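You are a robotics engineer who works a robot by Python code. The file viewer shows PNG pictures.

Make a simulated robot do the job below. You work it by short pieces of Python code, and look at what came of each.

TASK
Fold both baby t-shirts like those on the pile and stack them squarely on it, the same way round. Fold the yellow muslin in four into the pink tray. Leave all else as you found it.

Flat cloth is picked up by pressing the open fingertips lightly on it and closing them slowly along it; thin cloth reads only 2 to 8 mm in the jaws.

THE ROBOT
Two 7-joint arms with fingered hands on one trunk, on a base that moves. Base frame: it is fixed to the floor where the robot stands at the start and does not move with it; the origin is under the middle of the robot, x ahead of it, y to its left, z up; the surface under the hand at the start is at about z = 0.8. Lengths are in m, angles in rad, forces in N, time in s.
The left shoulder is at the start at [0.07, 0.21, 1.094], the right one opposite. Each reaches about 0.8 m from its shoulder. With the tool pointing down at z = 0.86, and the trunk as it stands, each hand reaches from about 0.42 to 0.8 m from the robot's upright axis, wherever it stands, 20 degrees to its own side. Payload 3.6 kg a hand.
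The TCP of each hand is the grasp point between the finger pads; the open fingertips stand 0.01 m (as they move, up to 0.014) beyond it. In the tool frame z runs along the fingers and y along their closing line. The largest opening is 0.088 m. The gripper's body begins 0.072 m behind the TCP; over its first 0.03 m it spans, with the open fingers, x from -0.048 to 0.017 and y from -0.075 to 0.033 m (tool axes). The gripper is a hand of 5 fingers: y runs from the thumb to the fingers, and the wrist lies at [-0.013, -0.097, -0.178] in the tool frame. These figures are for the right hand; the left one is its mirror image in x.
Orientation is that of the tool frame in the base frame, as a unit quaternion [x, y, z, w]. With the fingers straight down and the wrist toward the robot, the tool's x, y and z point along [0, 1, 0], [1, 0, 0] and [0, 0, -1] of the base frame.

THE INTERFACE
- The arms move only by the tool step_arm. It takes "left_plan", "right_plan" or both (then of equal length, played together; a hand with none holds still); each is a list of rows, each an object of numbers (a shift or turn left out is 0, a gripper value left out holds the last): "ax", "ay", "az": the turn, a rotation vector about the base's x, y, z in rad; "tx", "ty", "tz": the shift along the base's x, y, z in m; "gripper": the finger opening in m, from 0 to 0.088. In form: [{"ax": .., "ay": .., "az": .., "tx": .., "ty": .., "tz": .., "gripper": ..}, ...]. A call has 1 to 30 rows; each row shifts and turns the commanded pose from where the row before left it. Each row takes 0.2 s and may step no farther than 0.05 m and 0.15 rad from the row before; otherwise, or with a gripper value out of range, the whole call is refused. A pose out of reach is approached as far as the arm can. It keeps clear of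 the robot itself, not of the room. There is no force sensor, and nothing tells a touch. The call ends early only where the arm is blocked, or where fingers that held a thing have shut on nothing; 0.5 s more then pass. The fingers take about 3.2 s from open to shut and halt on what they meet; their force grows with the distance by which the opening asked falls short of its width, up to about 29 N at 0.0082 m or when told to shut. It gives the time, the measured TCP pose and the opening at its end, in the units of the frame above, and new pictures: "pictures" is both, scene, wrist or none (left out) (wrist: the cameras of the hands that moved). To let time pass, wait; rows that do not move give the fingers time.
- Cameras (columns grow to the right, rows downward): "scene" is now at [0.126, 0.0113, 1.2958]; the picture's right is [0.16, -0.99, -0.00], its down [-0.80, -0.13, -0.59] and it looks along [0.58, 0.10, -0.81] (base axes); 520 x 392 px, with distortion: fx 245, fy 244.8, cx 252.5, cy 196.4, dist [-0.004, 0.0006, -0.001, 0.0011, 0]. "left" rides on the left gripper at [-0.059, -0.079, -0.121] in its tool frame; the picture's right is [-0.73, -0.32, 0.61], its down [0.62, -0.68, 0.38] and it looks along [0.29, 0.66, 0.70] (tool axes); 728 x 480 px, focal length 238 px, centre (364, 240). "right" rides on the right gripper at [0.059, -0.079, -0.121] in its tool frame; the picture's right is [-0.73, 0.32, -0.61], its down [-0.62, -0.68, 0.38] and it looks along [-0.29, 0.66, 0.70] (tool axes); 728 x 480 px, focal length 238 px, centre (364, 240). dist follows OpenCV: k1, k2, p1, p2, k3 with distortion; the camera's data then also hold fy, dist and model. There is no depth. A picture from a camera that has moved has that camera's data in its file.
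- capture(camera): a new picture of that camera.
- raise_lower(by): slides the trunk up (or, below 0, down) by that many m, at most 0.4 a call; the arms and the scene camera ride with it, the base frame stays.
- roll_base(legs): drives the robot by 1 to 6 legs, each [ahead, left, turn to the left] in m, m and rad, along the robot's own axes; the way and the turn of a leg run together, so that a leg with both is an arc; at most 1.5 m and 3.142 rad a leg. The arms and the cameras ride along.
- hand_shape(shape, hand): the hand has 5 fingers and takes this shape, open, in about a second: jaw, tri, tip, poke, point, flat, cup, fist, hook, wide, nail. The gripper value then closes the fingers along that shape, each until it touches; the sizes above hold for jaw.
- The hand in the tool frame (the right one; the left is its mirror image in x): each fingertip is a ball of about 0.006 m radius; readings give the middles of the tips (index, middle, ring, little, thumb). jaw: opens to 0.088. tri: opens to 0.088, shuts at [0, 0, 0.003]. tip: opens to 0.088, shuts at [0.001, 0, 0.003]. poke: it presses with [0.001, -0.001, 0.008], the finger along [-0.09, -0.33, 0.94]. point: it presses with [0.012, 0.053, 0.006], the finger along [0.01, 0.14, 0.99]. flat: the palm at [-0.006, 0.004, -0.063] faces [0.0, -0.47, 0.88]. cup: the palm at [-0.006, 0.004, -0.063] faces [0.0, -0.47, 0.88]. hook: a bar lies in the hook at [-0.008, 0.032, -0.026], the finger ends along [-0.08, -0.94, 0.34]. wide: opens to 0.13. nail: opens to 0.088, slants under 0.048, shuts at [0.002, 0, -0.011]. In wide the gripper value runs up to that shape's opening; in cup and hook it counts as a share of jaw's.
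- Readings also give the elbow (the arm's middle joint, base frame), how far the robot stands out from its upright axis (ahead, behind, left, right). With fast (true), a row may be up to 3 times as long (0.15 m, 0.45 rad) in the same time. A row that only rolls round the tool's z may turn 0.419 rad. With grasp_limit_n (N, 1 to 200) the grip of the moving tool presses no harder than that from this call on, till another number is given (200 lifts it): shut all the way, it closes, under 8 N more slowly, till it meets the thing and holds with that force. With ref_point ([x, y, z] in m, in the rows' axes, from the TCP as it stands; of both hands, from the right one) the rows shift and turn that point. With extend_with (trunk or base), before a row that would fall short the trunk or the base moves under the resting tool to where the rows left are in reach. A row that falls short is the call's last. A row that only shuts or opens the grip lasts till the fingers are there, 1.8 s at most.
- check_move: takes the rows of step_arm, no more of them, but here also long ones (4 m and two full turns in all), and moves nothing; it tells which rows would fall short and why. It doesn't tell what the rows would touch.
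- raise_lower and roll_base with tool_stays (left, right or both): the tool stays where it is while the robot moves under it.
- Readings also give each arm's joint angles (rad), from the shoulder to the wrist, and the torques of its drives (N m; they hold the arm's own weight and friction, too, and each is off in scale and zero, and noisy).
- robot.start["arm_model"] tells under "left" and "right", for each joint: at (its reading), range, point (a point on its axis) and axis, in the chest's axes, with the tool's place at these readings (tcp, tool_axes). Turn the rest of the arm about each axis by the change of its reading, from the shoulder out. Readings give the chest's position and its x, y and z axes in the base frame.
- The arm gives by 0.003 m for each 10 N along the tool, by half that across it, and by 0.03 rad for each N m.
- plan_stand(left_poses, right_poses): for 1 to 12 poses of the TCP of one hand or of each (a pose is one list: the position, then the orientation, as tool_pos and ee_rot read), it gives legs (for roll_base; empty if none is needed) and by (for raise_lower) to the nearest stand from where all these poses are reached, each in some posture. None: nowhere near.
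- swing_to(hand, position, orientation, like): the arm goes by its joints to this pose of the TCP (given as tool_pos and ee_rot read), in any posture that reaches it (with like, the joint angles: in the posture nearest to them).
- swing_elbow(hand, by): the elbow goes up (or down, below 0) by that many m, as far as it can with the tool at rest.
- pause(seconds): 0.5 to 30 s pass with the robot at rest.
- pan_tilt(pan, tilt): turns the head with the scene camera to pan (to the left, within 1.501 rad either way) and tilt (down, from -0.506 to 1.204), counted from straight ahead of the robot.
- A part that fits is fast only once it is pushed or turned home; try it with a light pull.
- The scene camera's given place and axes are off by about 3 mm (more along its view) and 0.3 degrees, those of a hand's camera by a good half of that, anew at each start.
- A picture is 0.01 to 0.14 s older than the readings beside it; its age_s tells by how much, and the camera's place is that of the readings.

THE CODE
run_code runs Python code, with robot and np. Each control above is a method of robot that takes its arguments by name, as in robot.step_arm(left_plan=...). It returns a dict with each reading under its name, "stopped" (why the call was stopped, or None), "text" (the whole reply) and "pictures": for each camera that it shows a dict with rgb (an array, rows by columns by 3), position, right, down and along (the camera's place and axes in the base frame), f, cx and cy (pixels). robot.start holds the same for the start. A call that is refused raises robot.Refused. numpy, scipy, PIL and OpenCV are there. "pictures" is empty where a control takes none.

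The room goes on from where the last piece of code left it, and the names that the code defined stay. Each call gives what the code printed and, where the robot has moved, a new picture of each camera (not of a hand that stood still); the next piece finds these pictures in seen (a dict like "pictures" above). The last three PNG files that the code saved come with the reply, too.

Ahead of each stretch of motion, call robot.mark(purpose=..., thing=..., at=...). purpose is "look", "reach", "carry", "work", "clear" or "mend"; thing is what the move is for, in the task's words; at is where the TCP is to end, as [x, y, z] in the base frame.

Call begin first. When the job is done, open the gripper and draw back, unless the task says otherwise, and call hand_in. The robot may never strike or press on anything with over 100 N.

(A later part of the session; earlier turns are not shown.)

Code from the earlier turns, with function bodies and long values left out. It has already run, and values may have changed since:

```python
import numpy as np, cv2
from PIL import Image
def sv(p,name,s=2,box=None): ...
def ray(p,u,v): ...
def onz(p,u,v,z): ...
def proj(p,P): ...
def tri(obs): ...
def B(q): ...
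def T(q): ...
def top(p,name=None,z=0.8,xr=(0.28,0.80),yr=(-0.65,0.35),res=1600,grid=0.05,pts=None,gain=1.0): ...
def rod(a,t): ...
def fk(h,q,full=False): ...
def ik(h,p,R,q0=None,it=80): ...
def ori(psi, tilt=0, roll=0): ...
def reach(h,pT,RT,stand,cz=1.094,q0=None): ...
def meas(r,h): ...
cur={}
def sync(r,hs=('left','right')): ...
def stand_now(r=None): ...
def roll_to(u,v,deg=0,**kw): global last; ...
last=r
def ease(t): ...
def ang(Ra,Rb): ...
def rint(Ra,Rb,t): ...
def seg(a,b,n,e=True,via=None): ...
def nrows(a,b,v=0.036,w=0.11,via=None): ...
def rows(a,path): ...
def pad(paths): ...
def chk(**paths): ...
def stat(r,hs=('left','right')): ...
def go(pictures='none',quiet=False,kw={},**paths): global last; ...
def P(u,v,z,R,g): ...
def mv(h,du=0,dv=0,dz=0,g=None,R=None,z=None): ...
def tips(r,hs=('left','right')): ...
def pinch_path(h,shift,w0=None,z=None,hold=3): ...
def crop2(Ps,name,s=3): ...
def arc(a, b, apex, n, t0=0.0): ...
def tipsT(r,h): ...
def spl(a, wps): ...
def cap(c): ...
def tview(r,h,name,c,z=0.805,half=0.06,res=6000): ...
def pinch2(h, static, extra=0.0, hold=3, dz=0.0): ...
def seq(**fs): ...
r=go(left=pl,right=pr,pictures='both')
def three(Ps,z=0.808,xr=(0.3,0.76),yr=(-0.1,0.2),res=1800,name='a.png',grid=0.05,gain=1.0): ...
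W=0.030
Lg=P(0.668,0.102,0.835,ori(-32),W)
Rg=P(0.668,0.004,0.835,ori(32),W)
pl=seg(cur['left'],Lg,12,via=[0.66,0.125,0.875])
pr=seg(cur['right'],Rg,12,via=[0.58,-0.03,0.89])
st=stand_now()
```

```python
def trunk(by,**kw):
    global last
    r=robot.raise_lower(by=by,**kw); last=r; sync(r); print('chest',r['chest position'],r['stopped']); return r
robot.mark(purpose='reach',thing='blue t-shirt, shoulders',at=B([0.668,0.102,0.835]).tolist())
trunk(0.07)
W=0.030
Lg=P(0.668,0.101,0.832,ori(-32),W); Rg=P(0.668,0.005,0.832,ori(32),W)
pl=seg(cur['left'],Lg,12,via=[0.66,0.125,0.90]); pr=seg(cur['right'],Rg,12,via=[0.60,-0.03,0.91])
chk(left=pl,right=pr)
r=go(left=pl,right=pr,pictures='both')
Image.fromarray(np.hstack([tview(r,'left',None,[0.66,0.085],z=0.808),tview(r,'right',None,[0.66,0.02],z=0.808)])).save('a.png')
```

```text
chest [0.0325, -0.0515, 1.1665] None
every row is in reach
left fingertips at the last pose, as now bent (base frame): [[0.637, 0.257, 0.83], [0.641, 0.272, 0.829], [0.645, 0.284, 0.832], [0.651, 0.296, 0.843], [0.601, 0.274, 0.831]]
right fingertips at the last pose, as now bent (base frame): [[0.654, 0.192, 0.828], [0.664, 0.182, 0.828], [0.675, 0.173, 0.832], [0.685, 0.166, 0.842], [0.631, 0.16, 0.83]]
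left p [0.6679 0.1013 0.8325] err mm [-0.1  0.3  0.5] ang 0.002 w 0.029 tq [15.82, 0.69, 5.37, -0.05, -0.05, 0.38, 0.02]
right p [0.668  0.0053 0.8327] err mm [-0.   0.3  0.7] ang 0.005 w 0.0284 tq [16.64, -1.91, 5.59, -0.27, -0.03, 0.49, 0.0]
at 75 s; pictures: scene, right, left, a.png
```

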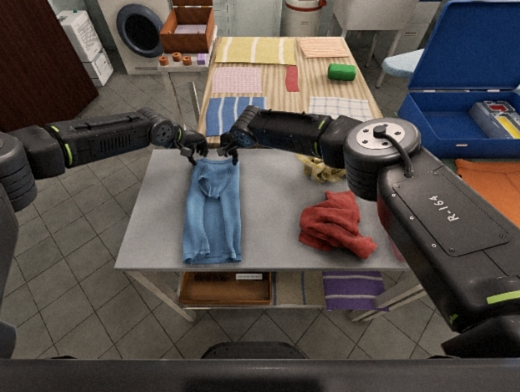

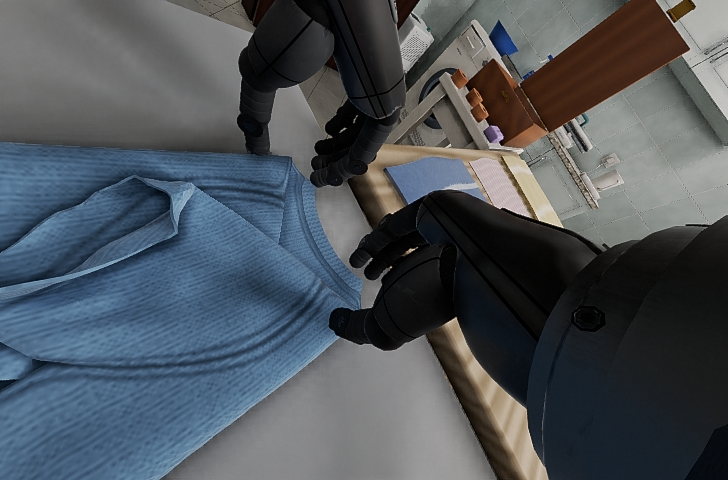

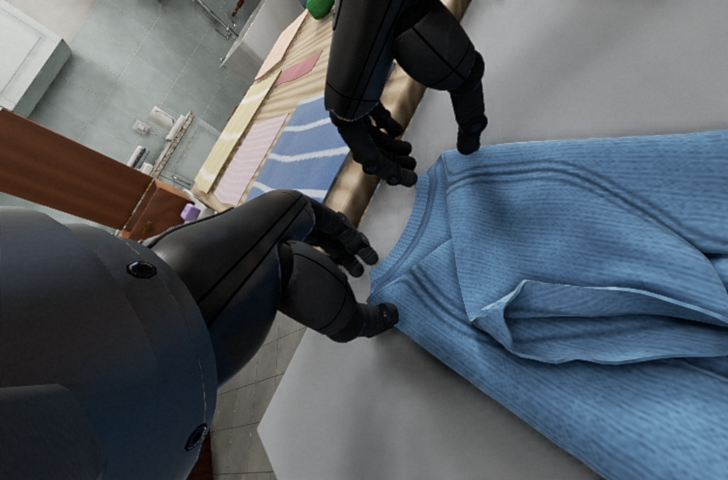

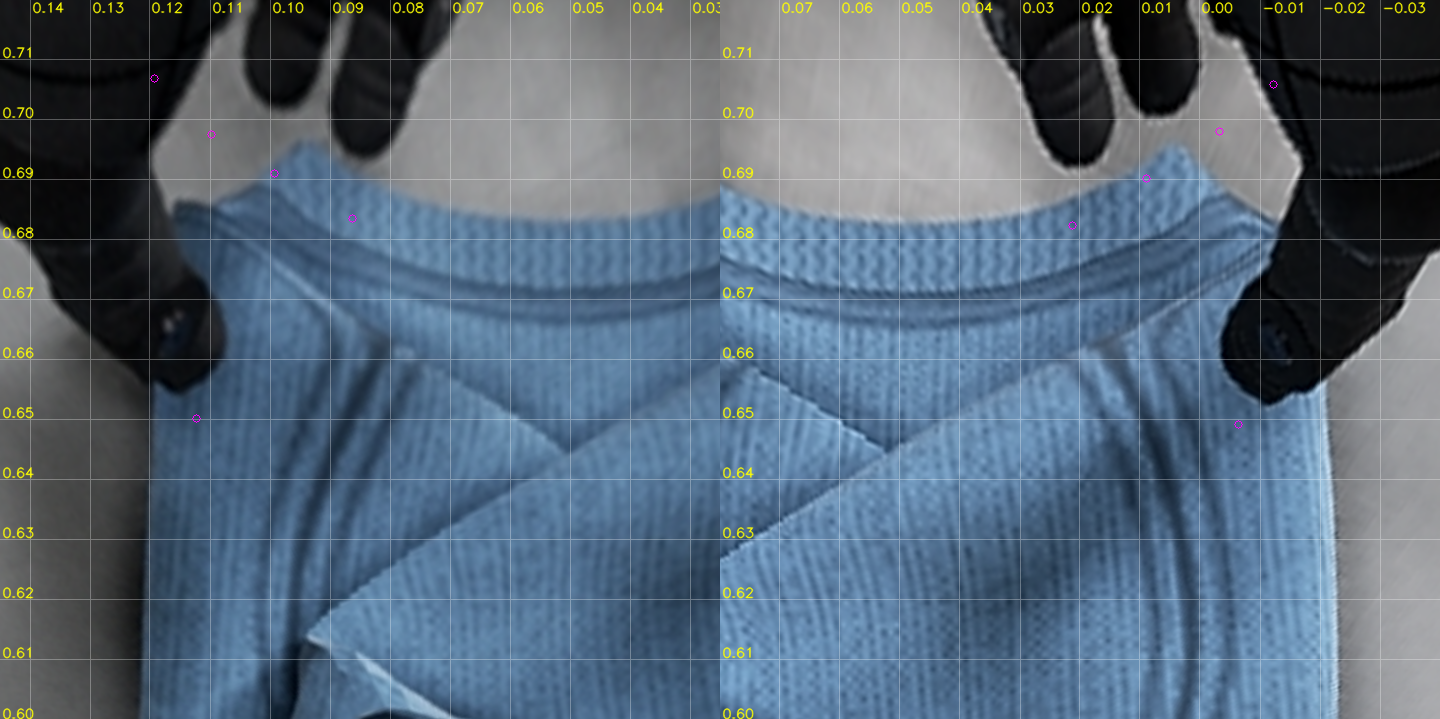

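```python
r=go(left=seg(cur['left'],mv('left',-0.001,-0.003,z=0.8097,R=ori(-30,-2)),5),right=seg(cur['right'],mv('right',-0.001,0,z=0.8097,R=ori(30,-2)),5))
r=go(left=pinch2('left','thumb',extra=0.006,hold=4),right=pinch2('right','thumb',extra=0.006,hold=4),pictures='wrist'); tips(r); A=r['pictures']
robot.mark(purpose='work',thing='blue t-shirt, fold in half',at=B([0.378,0.088,0.835]).tolist())
r=go(left=seg(cur['left'],mv('left',-0.008,-0.002,0.035),4),right=seg(cur['right'],mv('right',-0.008,0.002,0.035),4),pictures='wrist'); tips(r)
def crop2(Ps,name,s=2.6,w=0):
    ims=[]
    for p,h in Ps:
        box=(240,110,560,410) if h=='left' else (168,110,488,410)
        im=Image.fromarray(p[h]['rgb']).crop(box); ims.append(np.array(im.resize((int(im.width*s),int(im.height*s)),Image.LANCZOS)))
    Image.fromarray(np.hstack(ims)).save(name)
crop2([(A,'left'),(A,'right')],'a.png');crop2([(r['pictures'],'left'),(r['pictures'],'right')],'b.png')
```

```text
left p [0.6671 0.0982 0.8121] err mm [0.1 0.2 2.4] ang 0.008 w 0.0297 tq [13.37, 0.07, 4.15, -0.12, 0.05, -0.04, 0.03]
right p [0.667  0.0055 0.8121] err mm [0.  0.5 2.4] ang 0.005 w 0.0288 tq [13.09, -2.38, 3.62, 0.64, 0.08, -0.11, 0.06]
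left p [0.6537 0.1055 0.8113] err mm [-0.3  0.   1.6] ang 0.005 w 0.0088 tq [13.67, 1.74, 3.88, -0.25, -0.15, -0.23, -0.02]
right p [ 0.6544 -0.002   0.8113] err mm [0.4 0.5 1.6] ang 0.005 w 0.0084 tq [14.69, -0.72, 3.97, 0.26, -0.08, -0.25, -0.03]
  left [[-0.0055, 0.0101, 0.0029], [0.009, 0.007, 0.0021], [0.0236, 0.0055, 0.0008], [0.0365, 0.007, -0.0097], [-0.0019, -0.003, -0.0005]]
  right [[0.0048, 0.0094, 0.0033], [-0.0093, 0.0088, 0.0033], [-0.0231, 0.0054, 0.0], [-0.0355, 0.0074, -0.01], [0.0023, -0.005, 0.0002]]
left p [0.6457 0.1038 0.8454] err mm [-0.3  0.3  0.7] ang 0.006 w 0.0051 tq [14.65, 0.14, 5.6, 0.0, -0.05, 0.29, 0.0]
right p [ 6.465e-01 -4.000e-04  8.452e-01] err mm [0.5 0.1 0.5] ang 0.006 w 0.0068 tq [17.42, -0.92, 5.79, 0.48, -0.2, 0.31, 0.05]
  left [[-0.0055, 0.0101, 0.0029], [0.0091, 0.0064, 0.0031], [0.0245, 0.0027, 0.0017], [0.0357, 0.0048, -0.0105], [-0.0031, -0.0032, -0.0007]]
  right [[0.0048, 0.0094, 0.0033], [-0.0093, 0.0075, 0.0019], [-0.0231, 0.0046, 0.001], [-0.0355, 0.0047, -0.0103], [0.0014, -0.0047, 0.0003]]
at 81 s; pictures: scene, right, left, a.png, b.png
```

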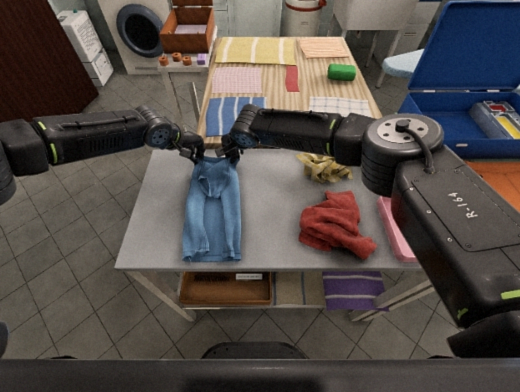

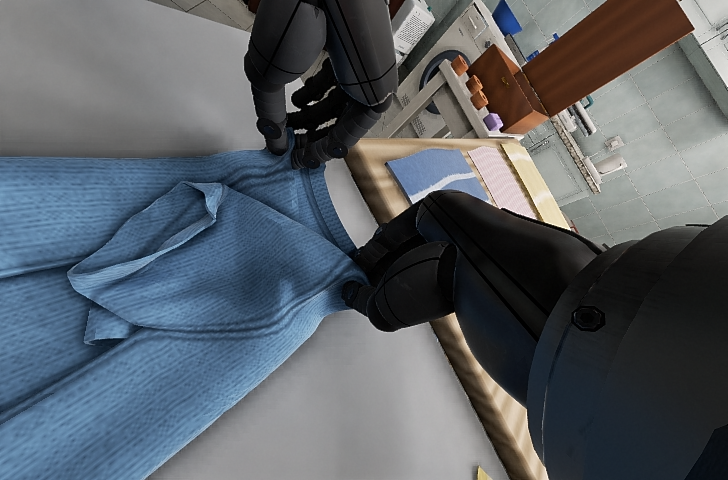

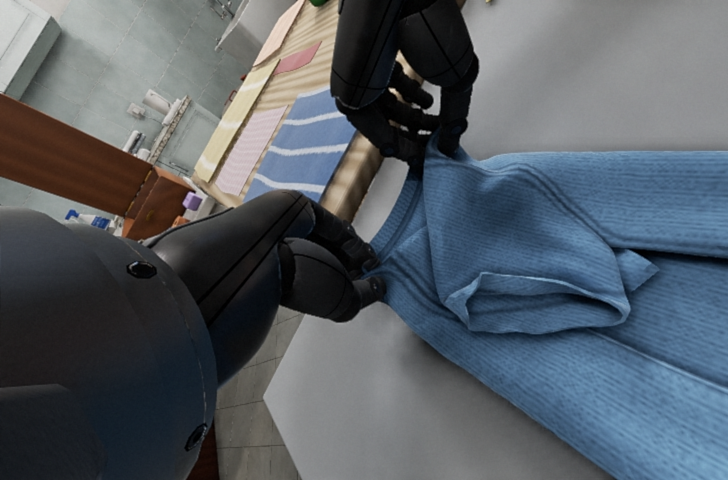

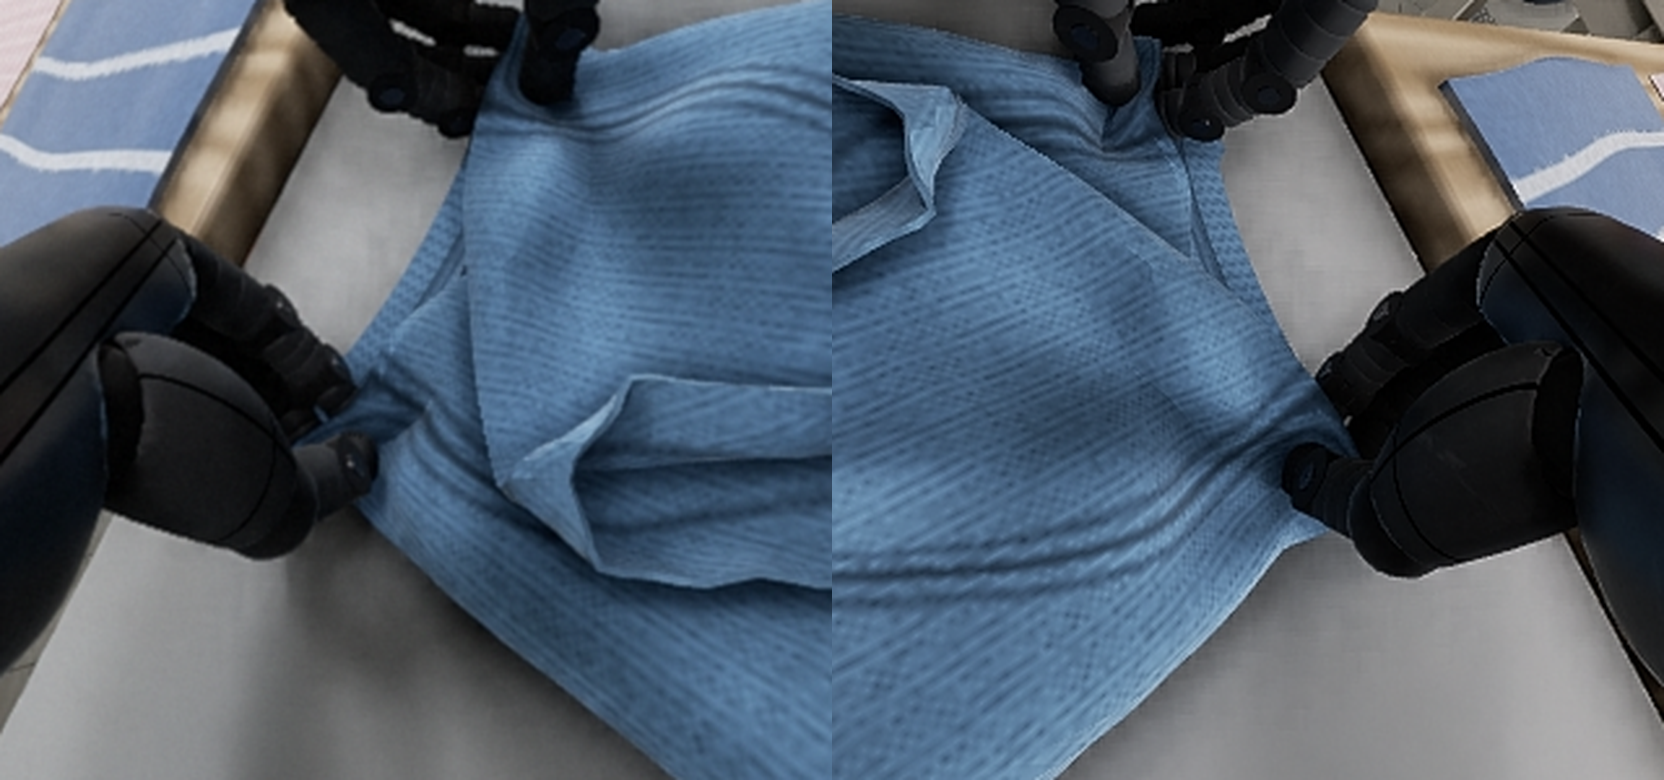

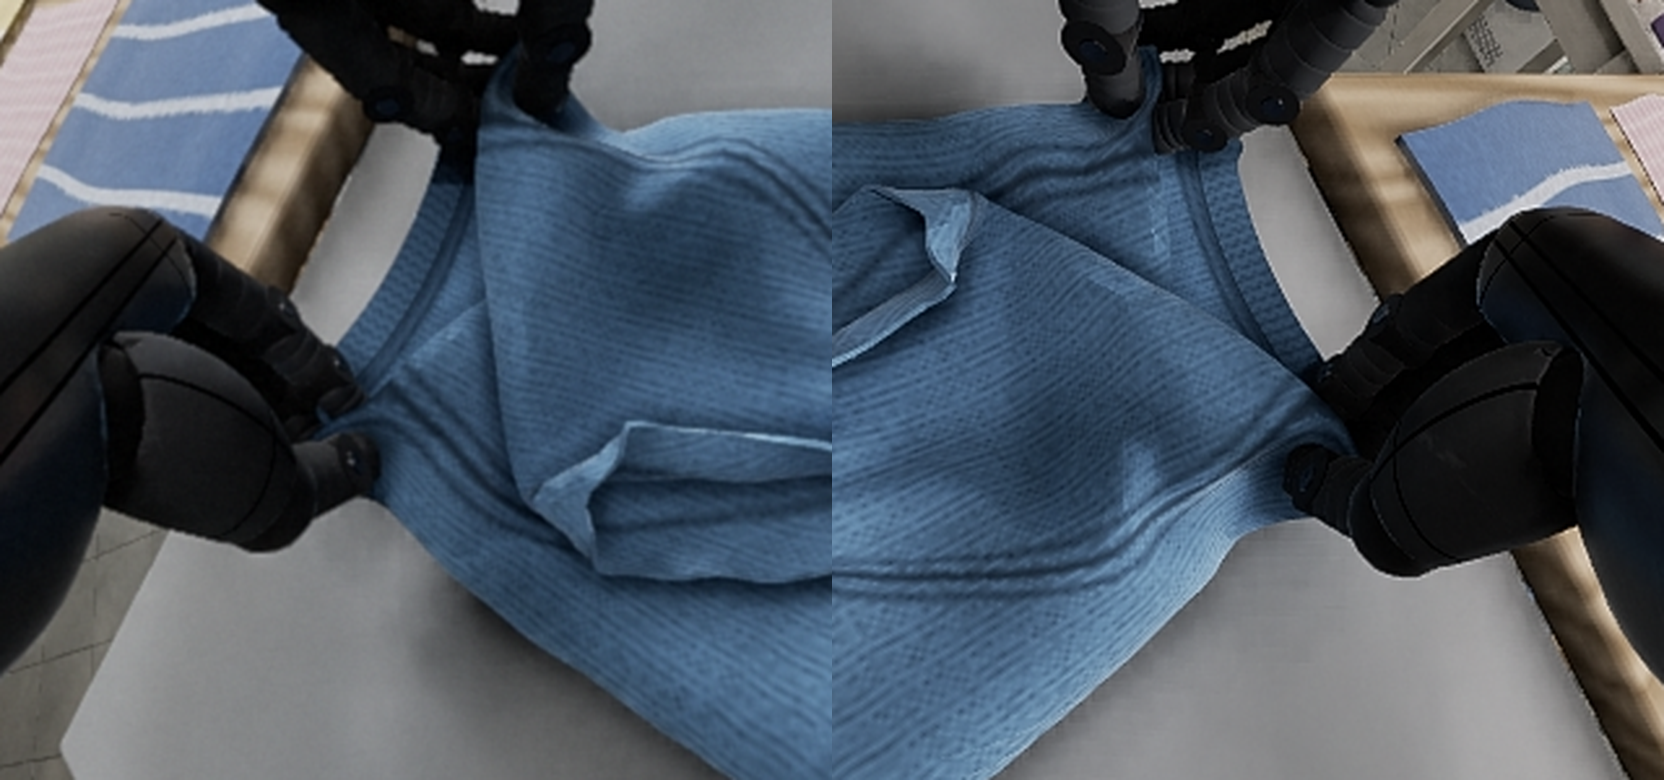

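```python
three([seen['scene'],seen['left'],seen['right']],name='c.png')
Le=P(0.378,0.098,0.836,ori(-38,10),0); Re=P(0.378,-0.018,0.836,ori(38,10),0)
def arc2(a,b,apex,n,t0=0.0,vfrac=1):
    out=arc(a,b,apex,n,t0); return out
pl=arc(cur['left'],Le,0.932,24,0.1); pr=arc(cur['right'],Re,0.932,24,0.1)
for i in range(24):   # widen early
    s=min(1,(i+1)/6); mid=(pl[i][0][1]+pr[i][0][1])/2; hw=0.052+0.006*s
    pl[i][0][1]=mid+hw; pr[i][0][1]=mid-hw
chk(left=pl,right=pr)
r=go(left=pl[:13],right=pr[:13],pictures='both')
crop2([(r['pictures'],'left'),(r['pictures'],'right')],'b.png')
```

```text
every row is in reach
left fingertips at the last pose, as now bent (base frame): [[0.348, 0.183, 0.836], [0.351, 0.197, 0.835], [0.353, 0.212, 0.837], [0.357, 0.223, 0.848], [0.337, 0.191, 0.835]]
right fingertips at the last pose, as now bent (base frame): [[0.373, 0.09, 0.835], [0.383, 0.08, 0.836], [0.392, 0.068, 0.836], [0.401, 0.06, 0.847], [0.368, 0.077, 0.836]]
left p [0.4778 0.1029 0.9321] err mm [-0.3  0.7  1.2] ang 0.003 w 0.0046 tq [9.69, -1.17, 5.66, 0.91, -0.26, 0.26, 0.05]
right p [ 0.4787 -0.0136  0.9311] err mm [0.6 0.1 0.2] ang 0.008 w 0.0066 tq [13.17, -1.16, 6.89, 0.75, -0.41, 0.26, 0.0]
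at 85 s; pictures: scene, right, left, c.png, b.png
```

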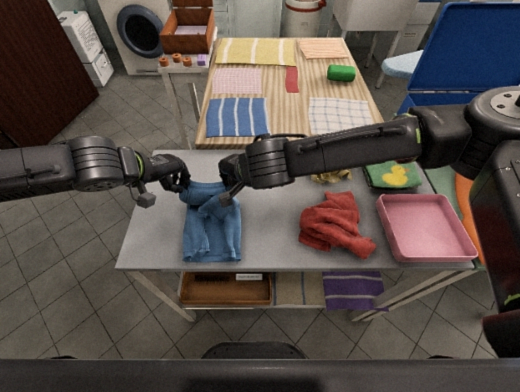

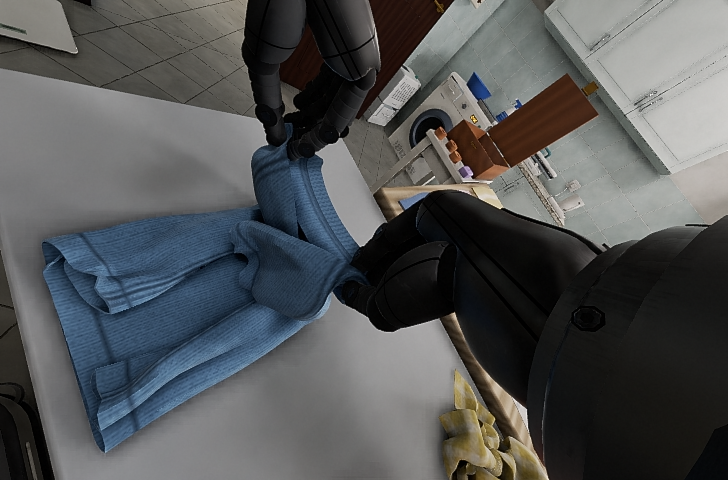

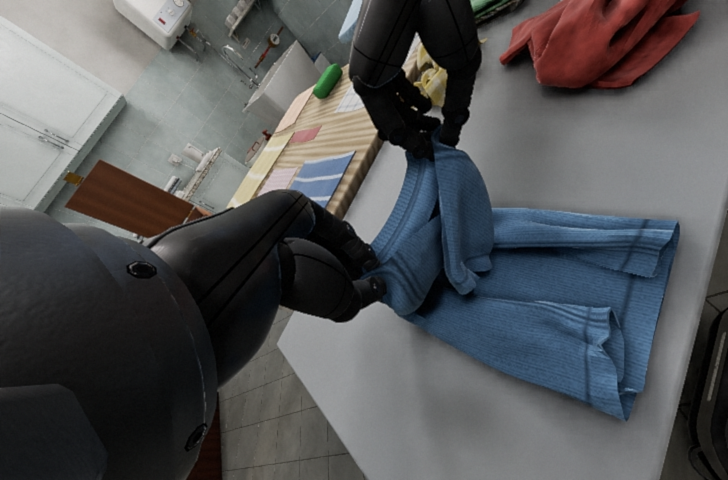

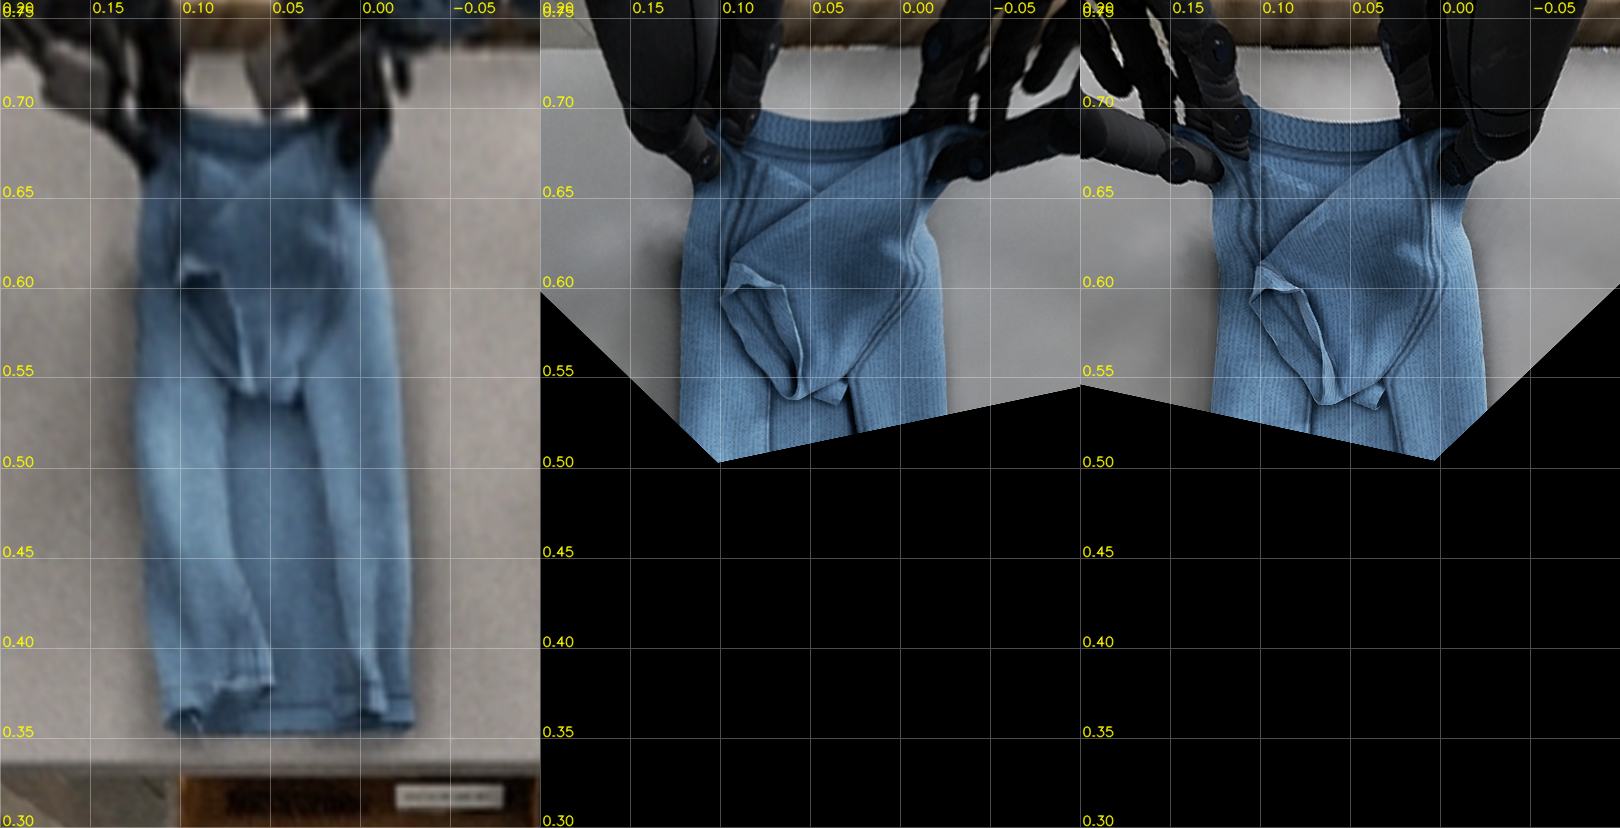

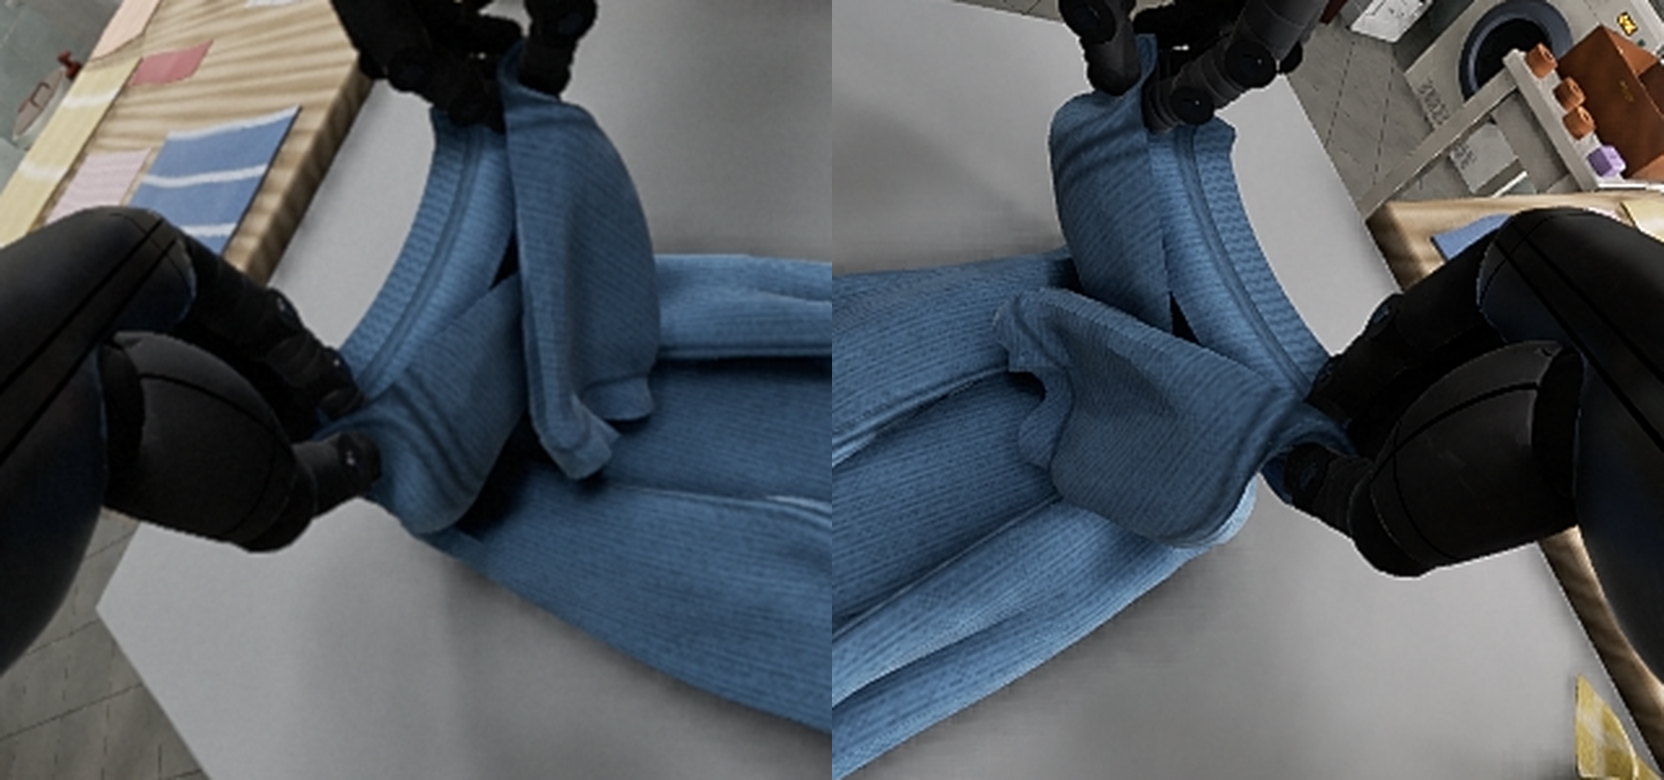

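```python
r=go(left=pl[13:],right=pr[13:],pictures='both')
crop2([(r['pictures'],'left'),(r['pictures'],'right')],'b.png')
three([r['pictures'][c] for c in('scene','left','right')],z=0.82,xr=(0.3,0.6),yr=(-0.07,0.15),res=2500,grid=0.02)
```

```text
left p [0.3774 0.0985 0.8373] err mm [-0.6  0.5  1.3] ang 0.008 w 0.0046 tq [6.73, 2.52, 3.76, 3.16, -0.33, 0.11, 0.05]
right p [ 0.3789 -0.0174  0.8363] err mm [0.9 0.6 0.3] ang 0.005 w 0.0066 tq [11.75, -0.74, 6.13, 3.08, -0.41, 0.08, 0.01]
at 89 s; pictures: scene, right, left, b.png, a.png
```

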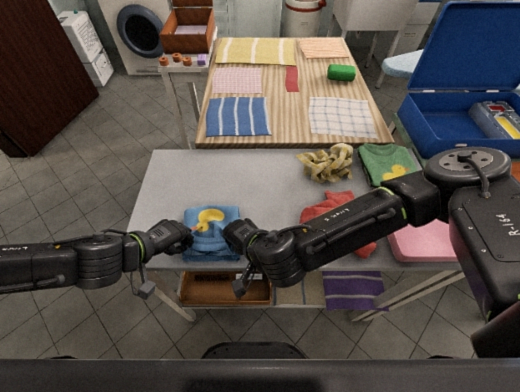

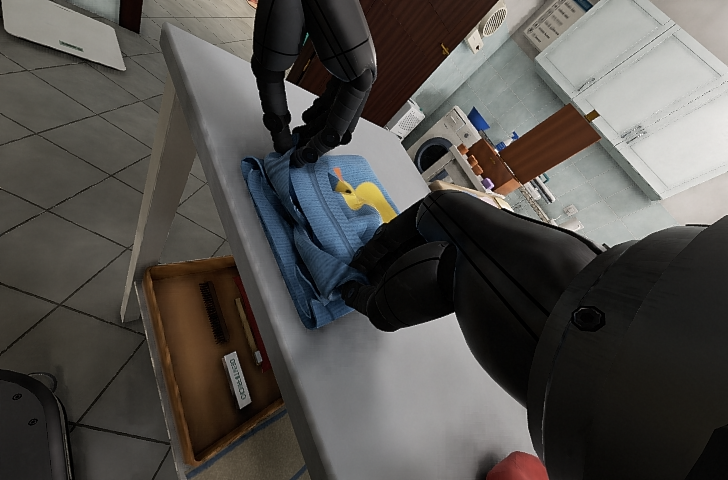

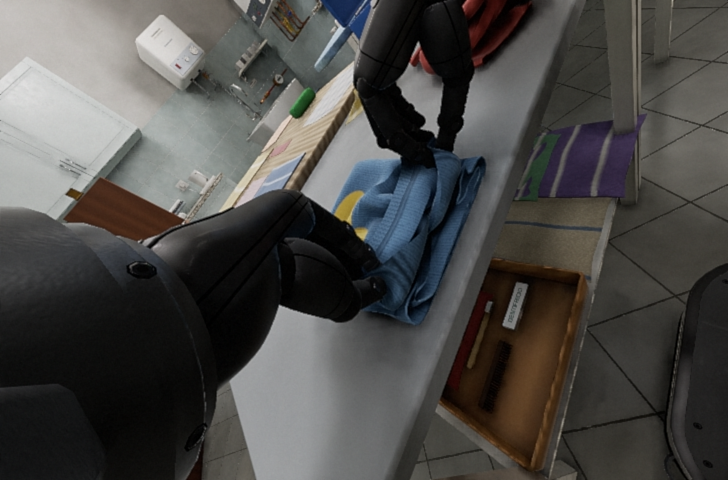

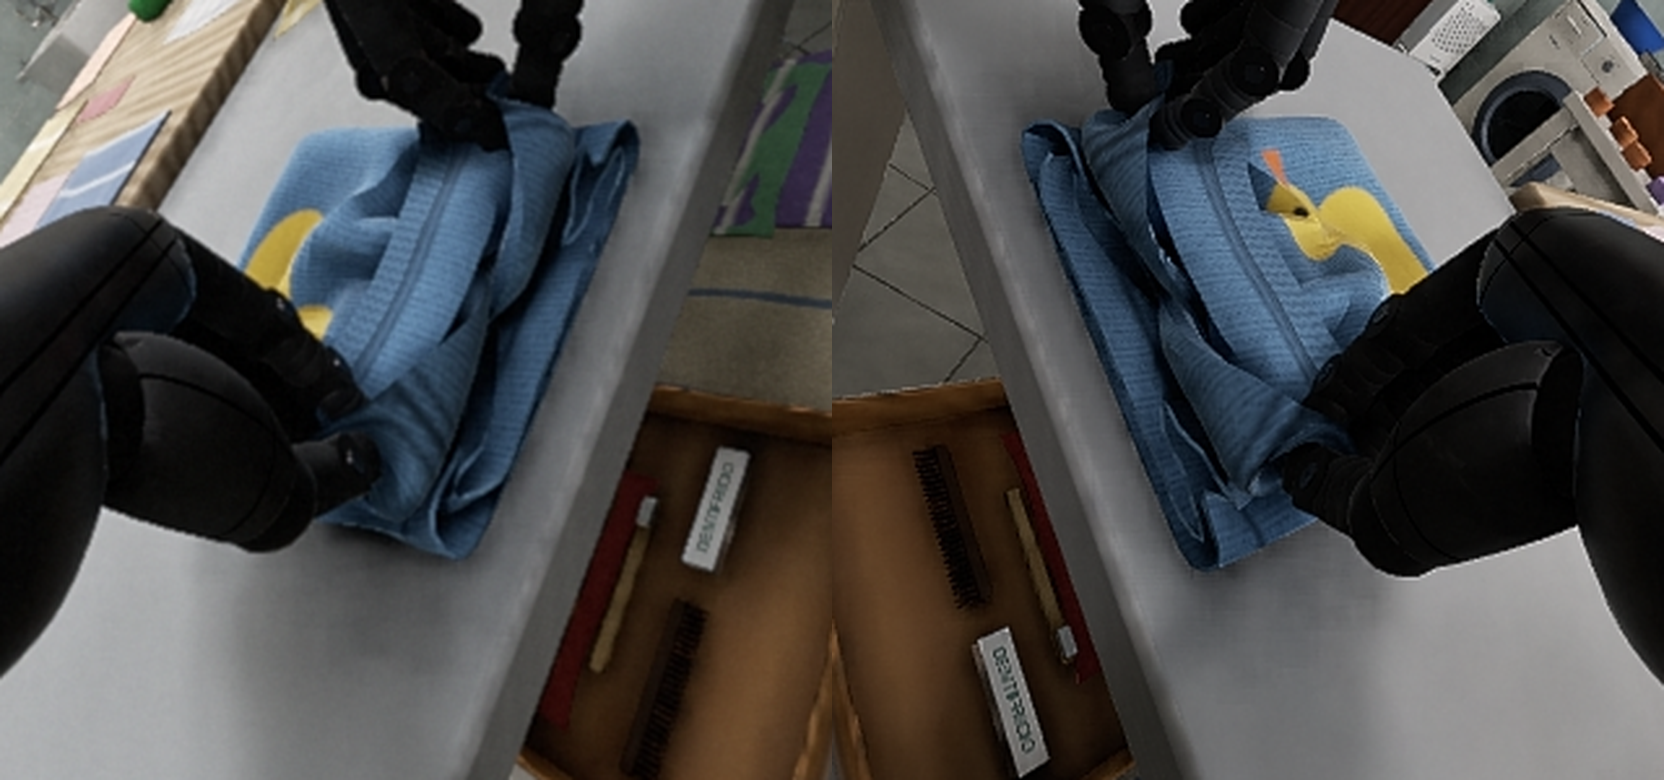

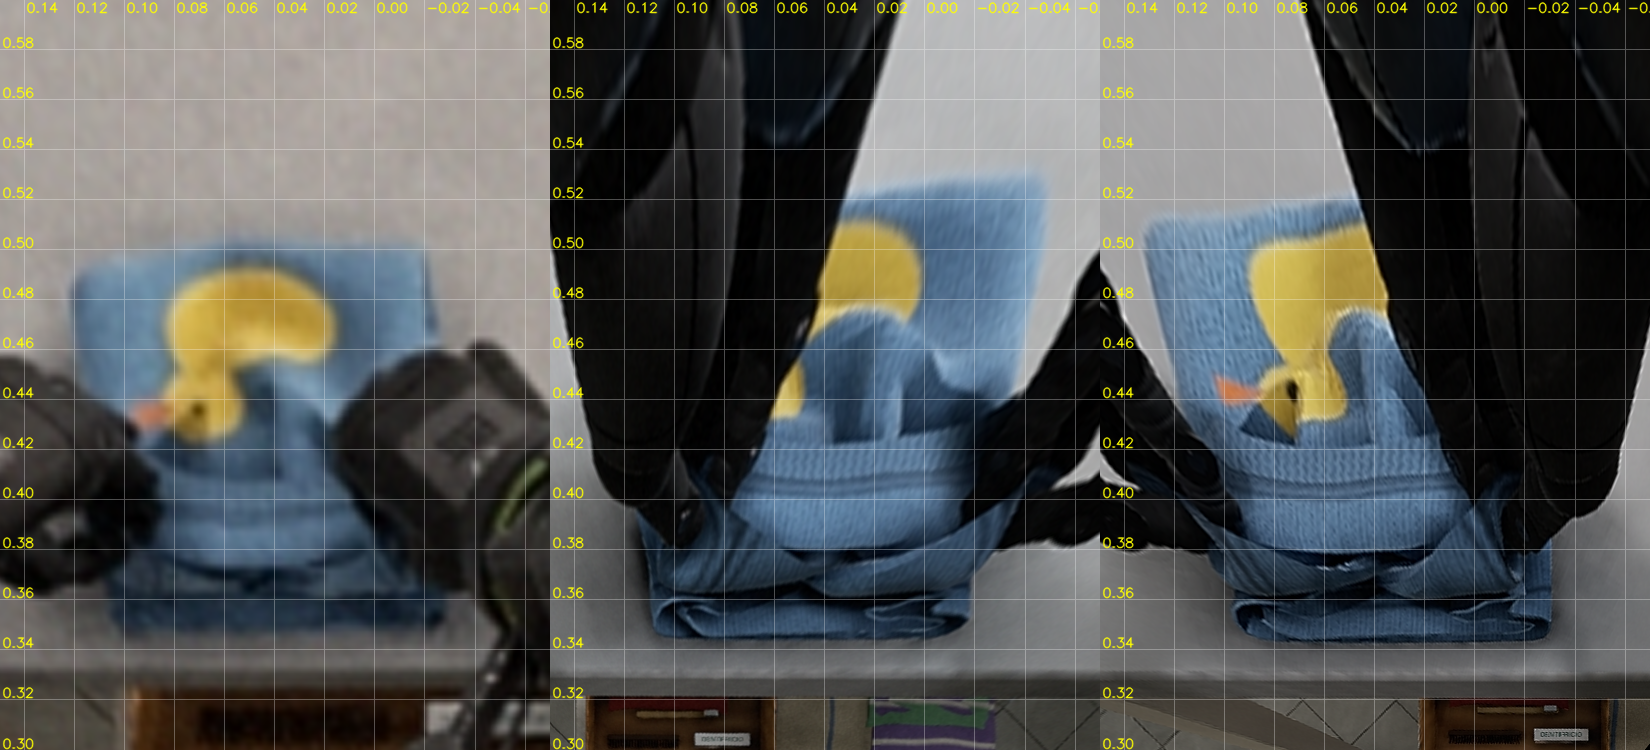

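```python
robot.mark(purpose='clear',thing='blue t-shirt',at=B([0.40,0.10,0.865]).tolist())
pl=spl(cur['left'],[(P(0.370,0.102,0.838,ori(-38,0),0.026),3),(P(0.360,0.104,0.840,ori(-38,-8),0.026),3),(P(0.372,0.102,0.862,ori(-38,-12),0.026),3),(P(0.402,0.098,0.868,ori(-34,-15),0.026),3)])
pr=spl(cur['right'],[(P(0.370,-0.022,0.838,ori(38,0),0.026),3),(P(0.360,-0.024,0.840,ori(38,-8),0.026),3),(P(0.372,-0.02,0.862,ori(38,-12),0.026),3),(P(0.402,-0.016,0.868,ori(34,-15),0.026),3)])
chk(left=pl,right=pr)
r=go(left=pl,right=pr,pictures='both')
def crop2(Ps,name,s=2.6,y0=110):
    ims=[]
    for p,h in Ps:
        box=(280,y0,600,y0+300) if h=='left' else (128,y0,448,y0+300)
        im=Image.fromarray(p[h]['rgb']).crop(box); ims.append(np.array(im.resize((int(im.width*s),int(im.height*s)),Image.LANCZOS)))
    Image.fromarray(np.hstack(ims)).save(name)
crop2([(r['pictures'],'left'),(r['pictures'],'right')],'b.png')
three([r['pictures'][c] for c in('scene','left','right')],z=0.83,xr=(0.3,0.6),yr=(-0.07,0.15),res=2500,grid=0.02)
```

```text
every row is in reach
left fingertips at the last pose, as now bent (base frame): [[0.37, 0.19, 0.863], [0.372, 0.204, 0.864], [0.374, 0.219, 0.867], [0.382, 0.229, 0.877], [0.36, 0.197, 0.869]]
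right fingertips at the last pose, as now bent (base frame): [[0.395, 0.096, 0.863], [0.405, 0.086, 0.864], [0.413, 0.074, 0.866], [0.425, 0.069, 0.877], [0.391, 0.085, 0.869]]
left p [0.4013 0.0986 0.8698] err mm [-0.7  0.6  1.8] ang 0.007 w 0.0271 tq [9.38, 0.32, 5.05, 1.63, -0.29, 0.16, 0.08]
right p [ 0.4032 -0.016   0.8691] err mm [ 1.2 -0.   1.1] ang 0.005 w 0.0257 tq [13.6, -1.28, 6.49, 1.49, -0.3, 0.22, 0.09]
at 92 s; pictures: scene, right, left, b.png, a.png
```

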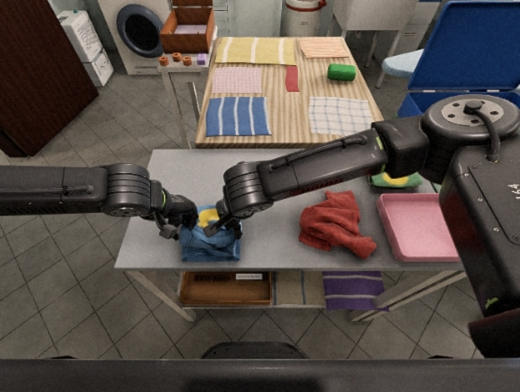

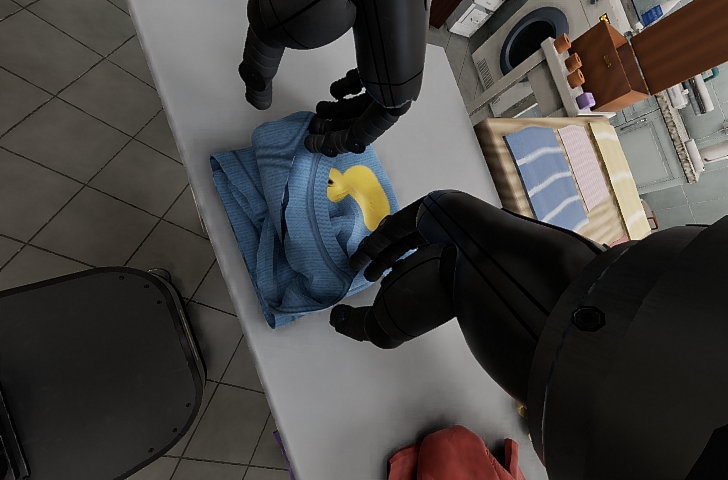

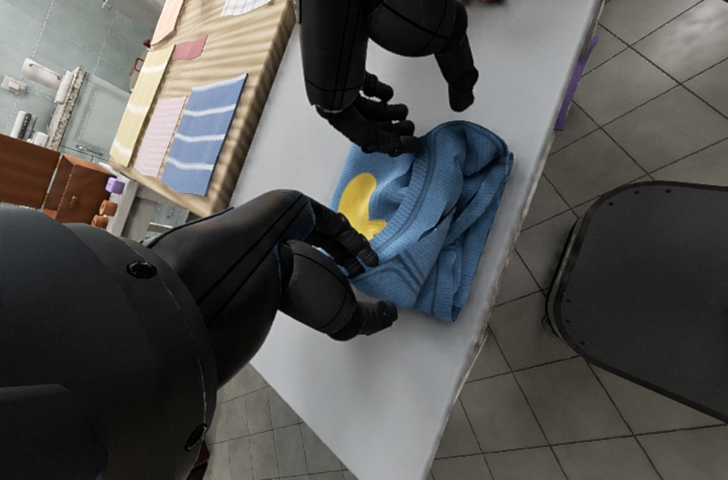

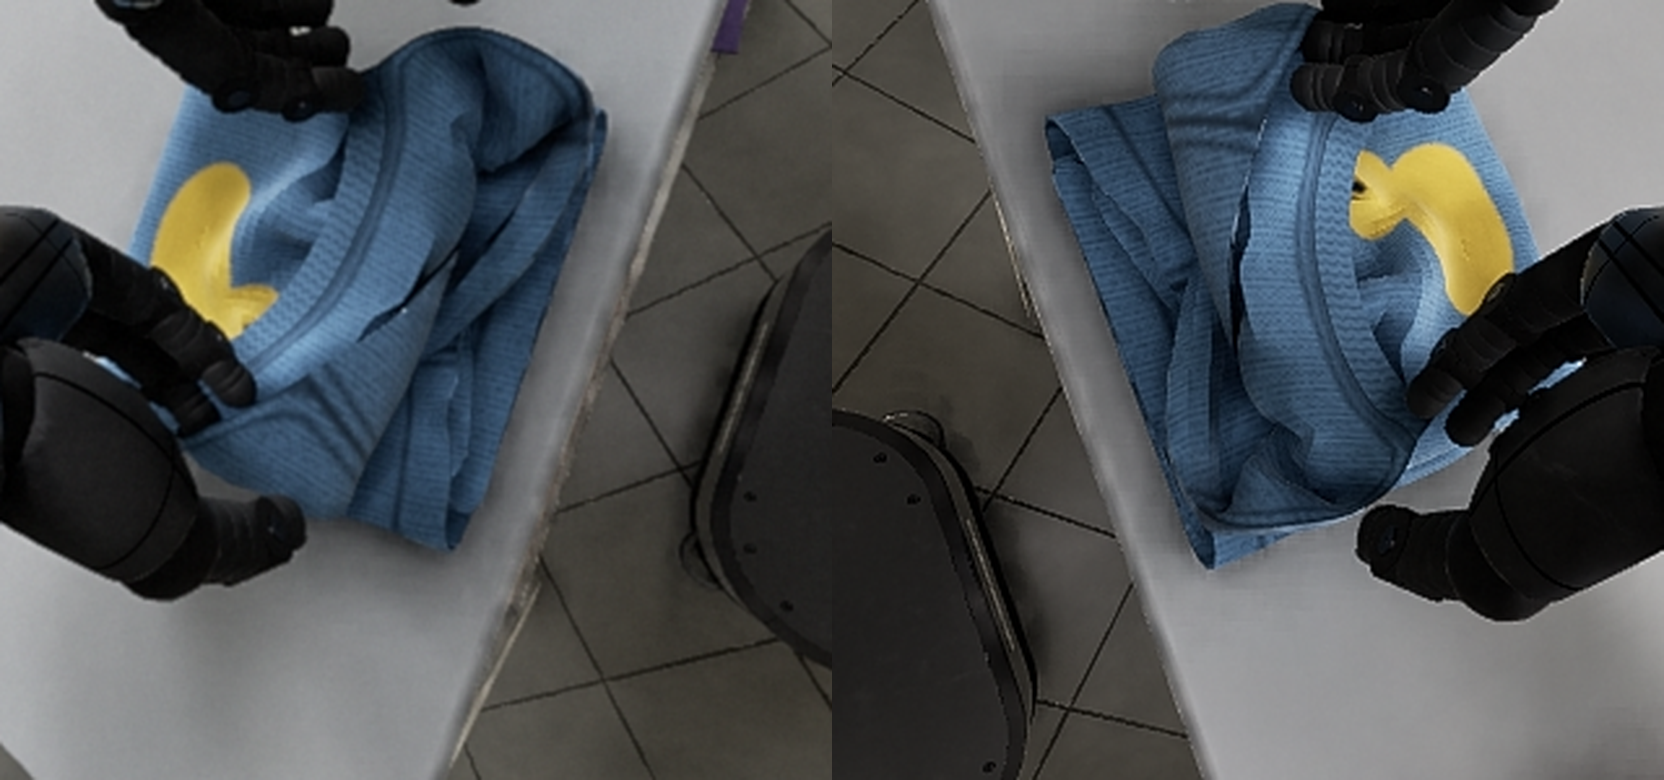

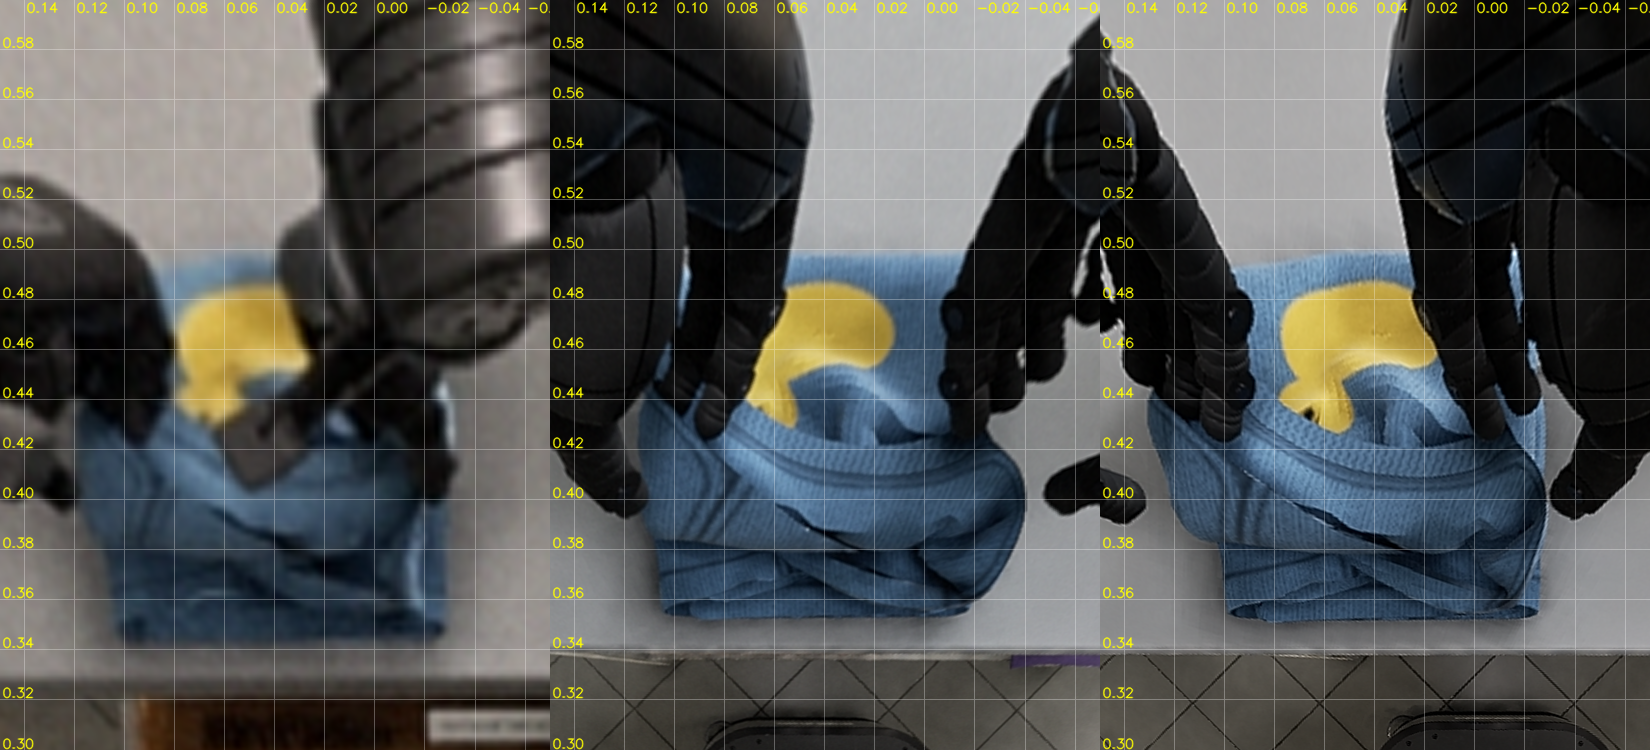

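```python
import matplotlib; matplotlib.use('Agg'); import matplotlib.pyplot as plt
def sweep(Ps,xr,yr,zs,res=1500,sig=5,name='a.png',blur=1.0):
    vol=[]
    Ps=[dict(p,rgb=cv2.GaussianBlur(p['rgb'],(0,0),0.6)) for p in Ps]
    for z in zs:
        F=[];M=[]
        for p in Ps:
            im=top(p,None,z=z,xr=xr,yr=yr,res=res,grid=0).astype(np.float32)
            m=(im.max(2)>38).astype(np.float32)
            g=np.log(cv2.GaussianBlur(im,(0,0),blur)+8); g=g-cv2.GaussianBlur(g,(0,0),4)
            F.append(g);M.append(m)
        s=0;w=0
        for i in range(len(Ps)):
            for j in range(i+1,len(Ps)):
                G=lambda a:cv2.GaussianBlur(a,(0,0),sig)
                m=M[i]*M[j]
                ncc=G((F[i]*F[j]).sum(2)*m)/np.sqrt(G((F[i]**2).sum(2)*m)*G((F[j]**2).sum(2)*m)+1e-8)
                s=s+ncc*G(m); w=w+G(m)
        vol.append(s/np.maximum(w,0.7))
    vol=np.array(vol); k=vol.argmax(0); Z=np.array(zs)[k]; C=vol.max(0)
    H,Wd=Z.shape; X,Y=np.meshgrid(xr[1]-(np.arange(H)+.5)/res,yr[1]-(np.arange(Wd)+.5)/res,indexing='ij')
    fig,ax=plt.subplots(1,2,figsize=(17,9)); ext=[yr[1],yr[0],xr[0],xr[1]]
    uv=proj(Ps[-1],B(np.stack([X,Y,cv2.medianBlur(Z.astype(np.float32),5)],-1))).astype(np.float32)
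    ax[0].imshow(cv2.remap(Ps[-1]['rgb'],uv[...,0],uv[...,1],cv2.INTER_CUBIC),extent=ext)
    c=ax[1].imshow(np.where(C>0.5,Z,np.nan),extent=ext,cmap='turbo',vmin=zs[0],vmax=zs[-1]); plt.colorbar(c,fraction=0.04)
    for a in ax: a.grid(alpha=0.3)
    plt.tight_layout(); plt.savefig(name,dpi=95); plt.close()
    return X,Y,Z,C
VV=r['pictures']
out=sweep([VV['left'],VV['right']],(0.33,0.52),(-0.05,0.14),np.arange(0.8,0.865,0.001),res=2000,sig=6)
sv(VV['left'],'b.png',6,(320,110,520,330)); sv(VV['right'],'c.png',6,(200,100,410,335))
```

```text
Traceback (most recent call last):
  File "code38", line 2, in <module>
    import matplotlib; matplotlib.use('Agg'); import matplotlib.pyplot as plt
    ^^^^^^^^^^^^^^^^^
ModuleNotFoundError: No module named 'matplotlib'
at 92 s; pictures: none, as the robot has not moved
```

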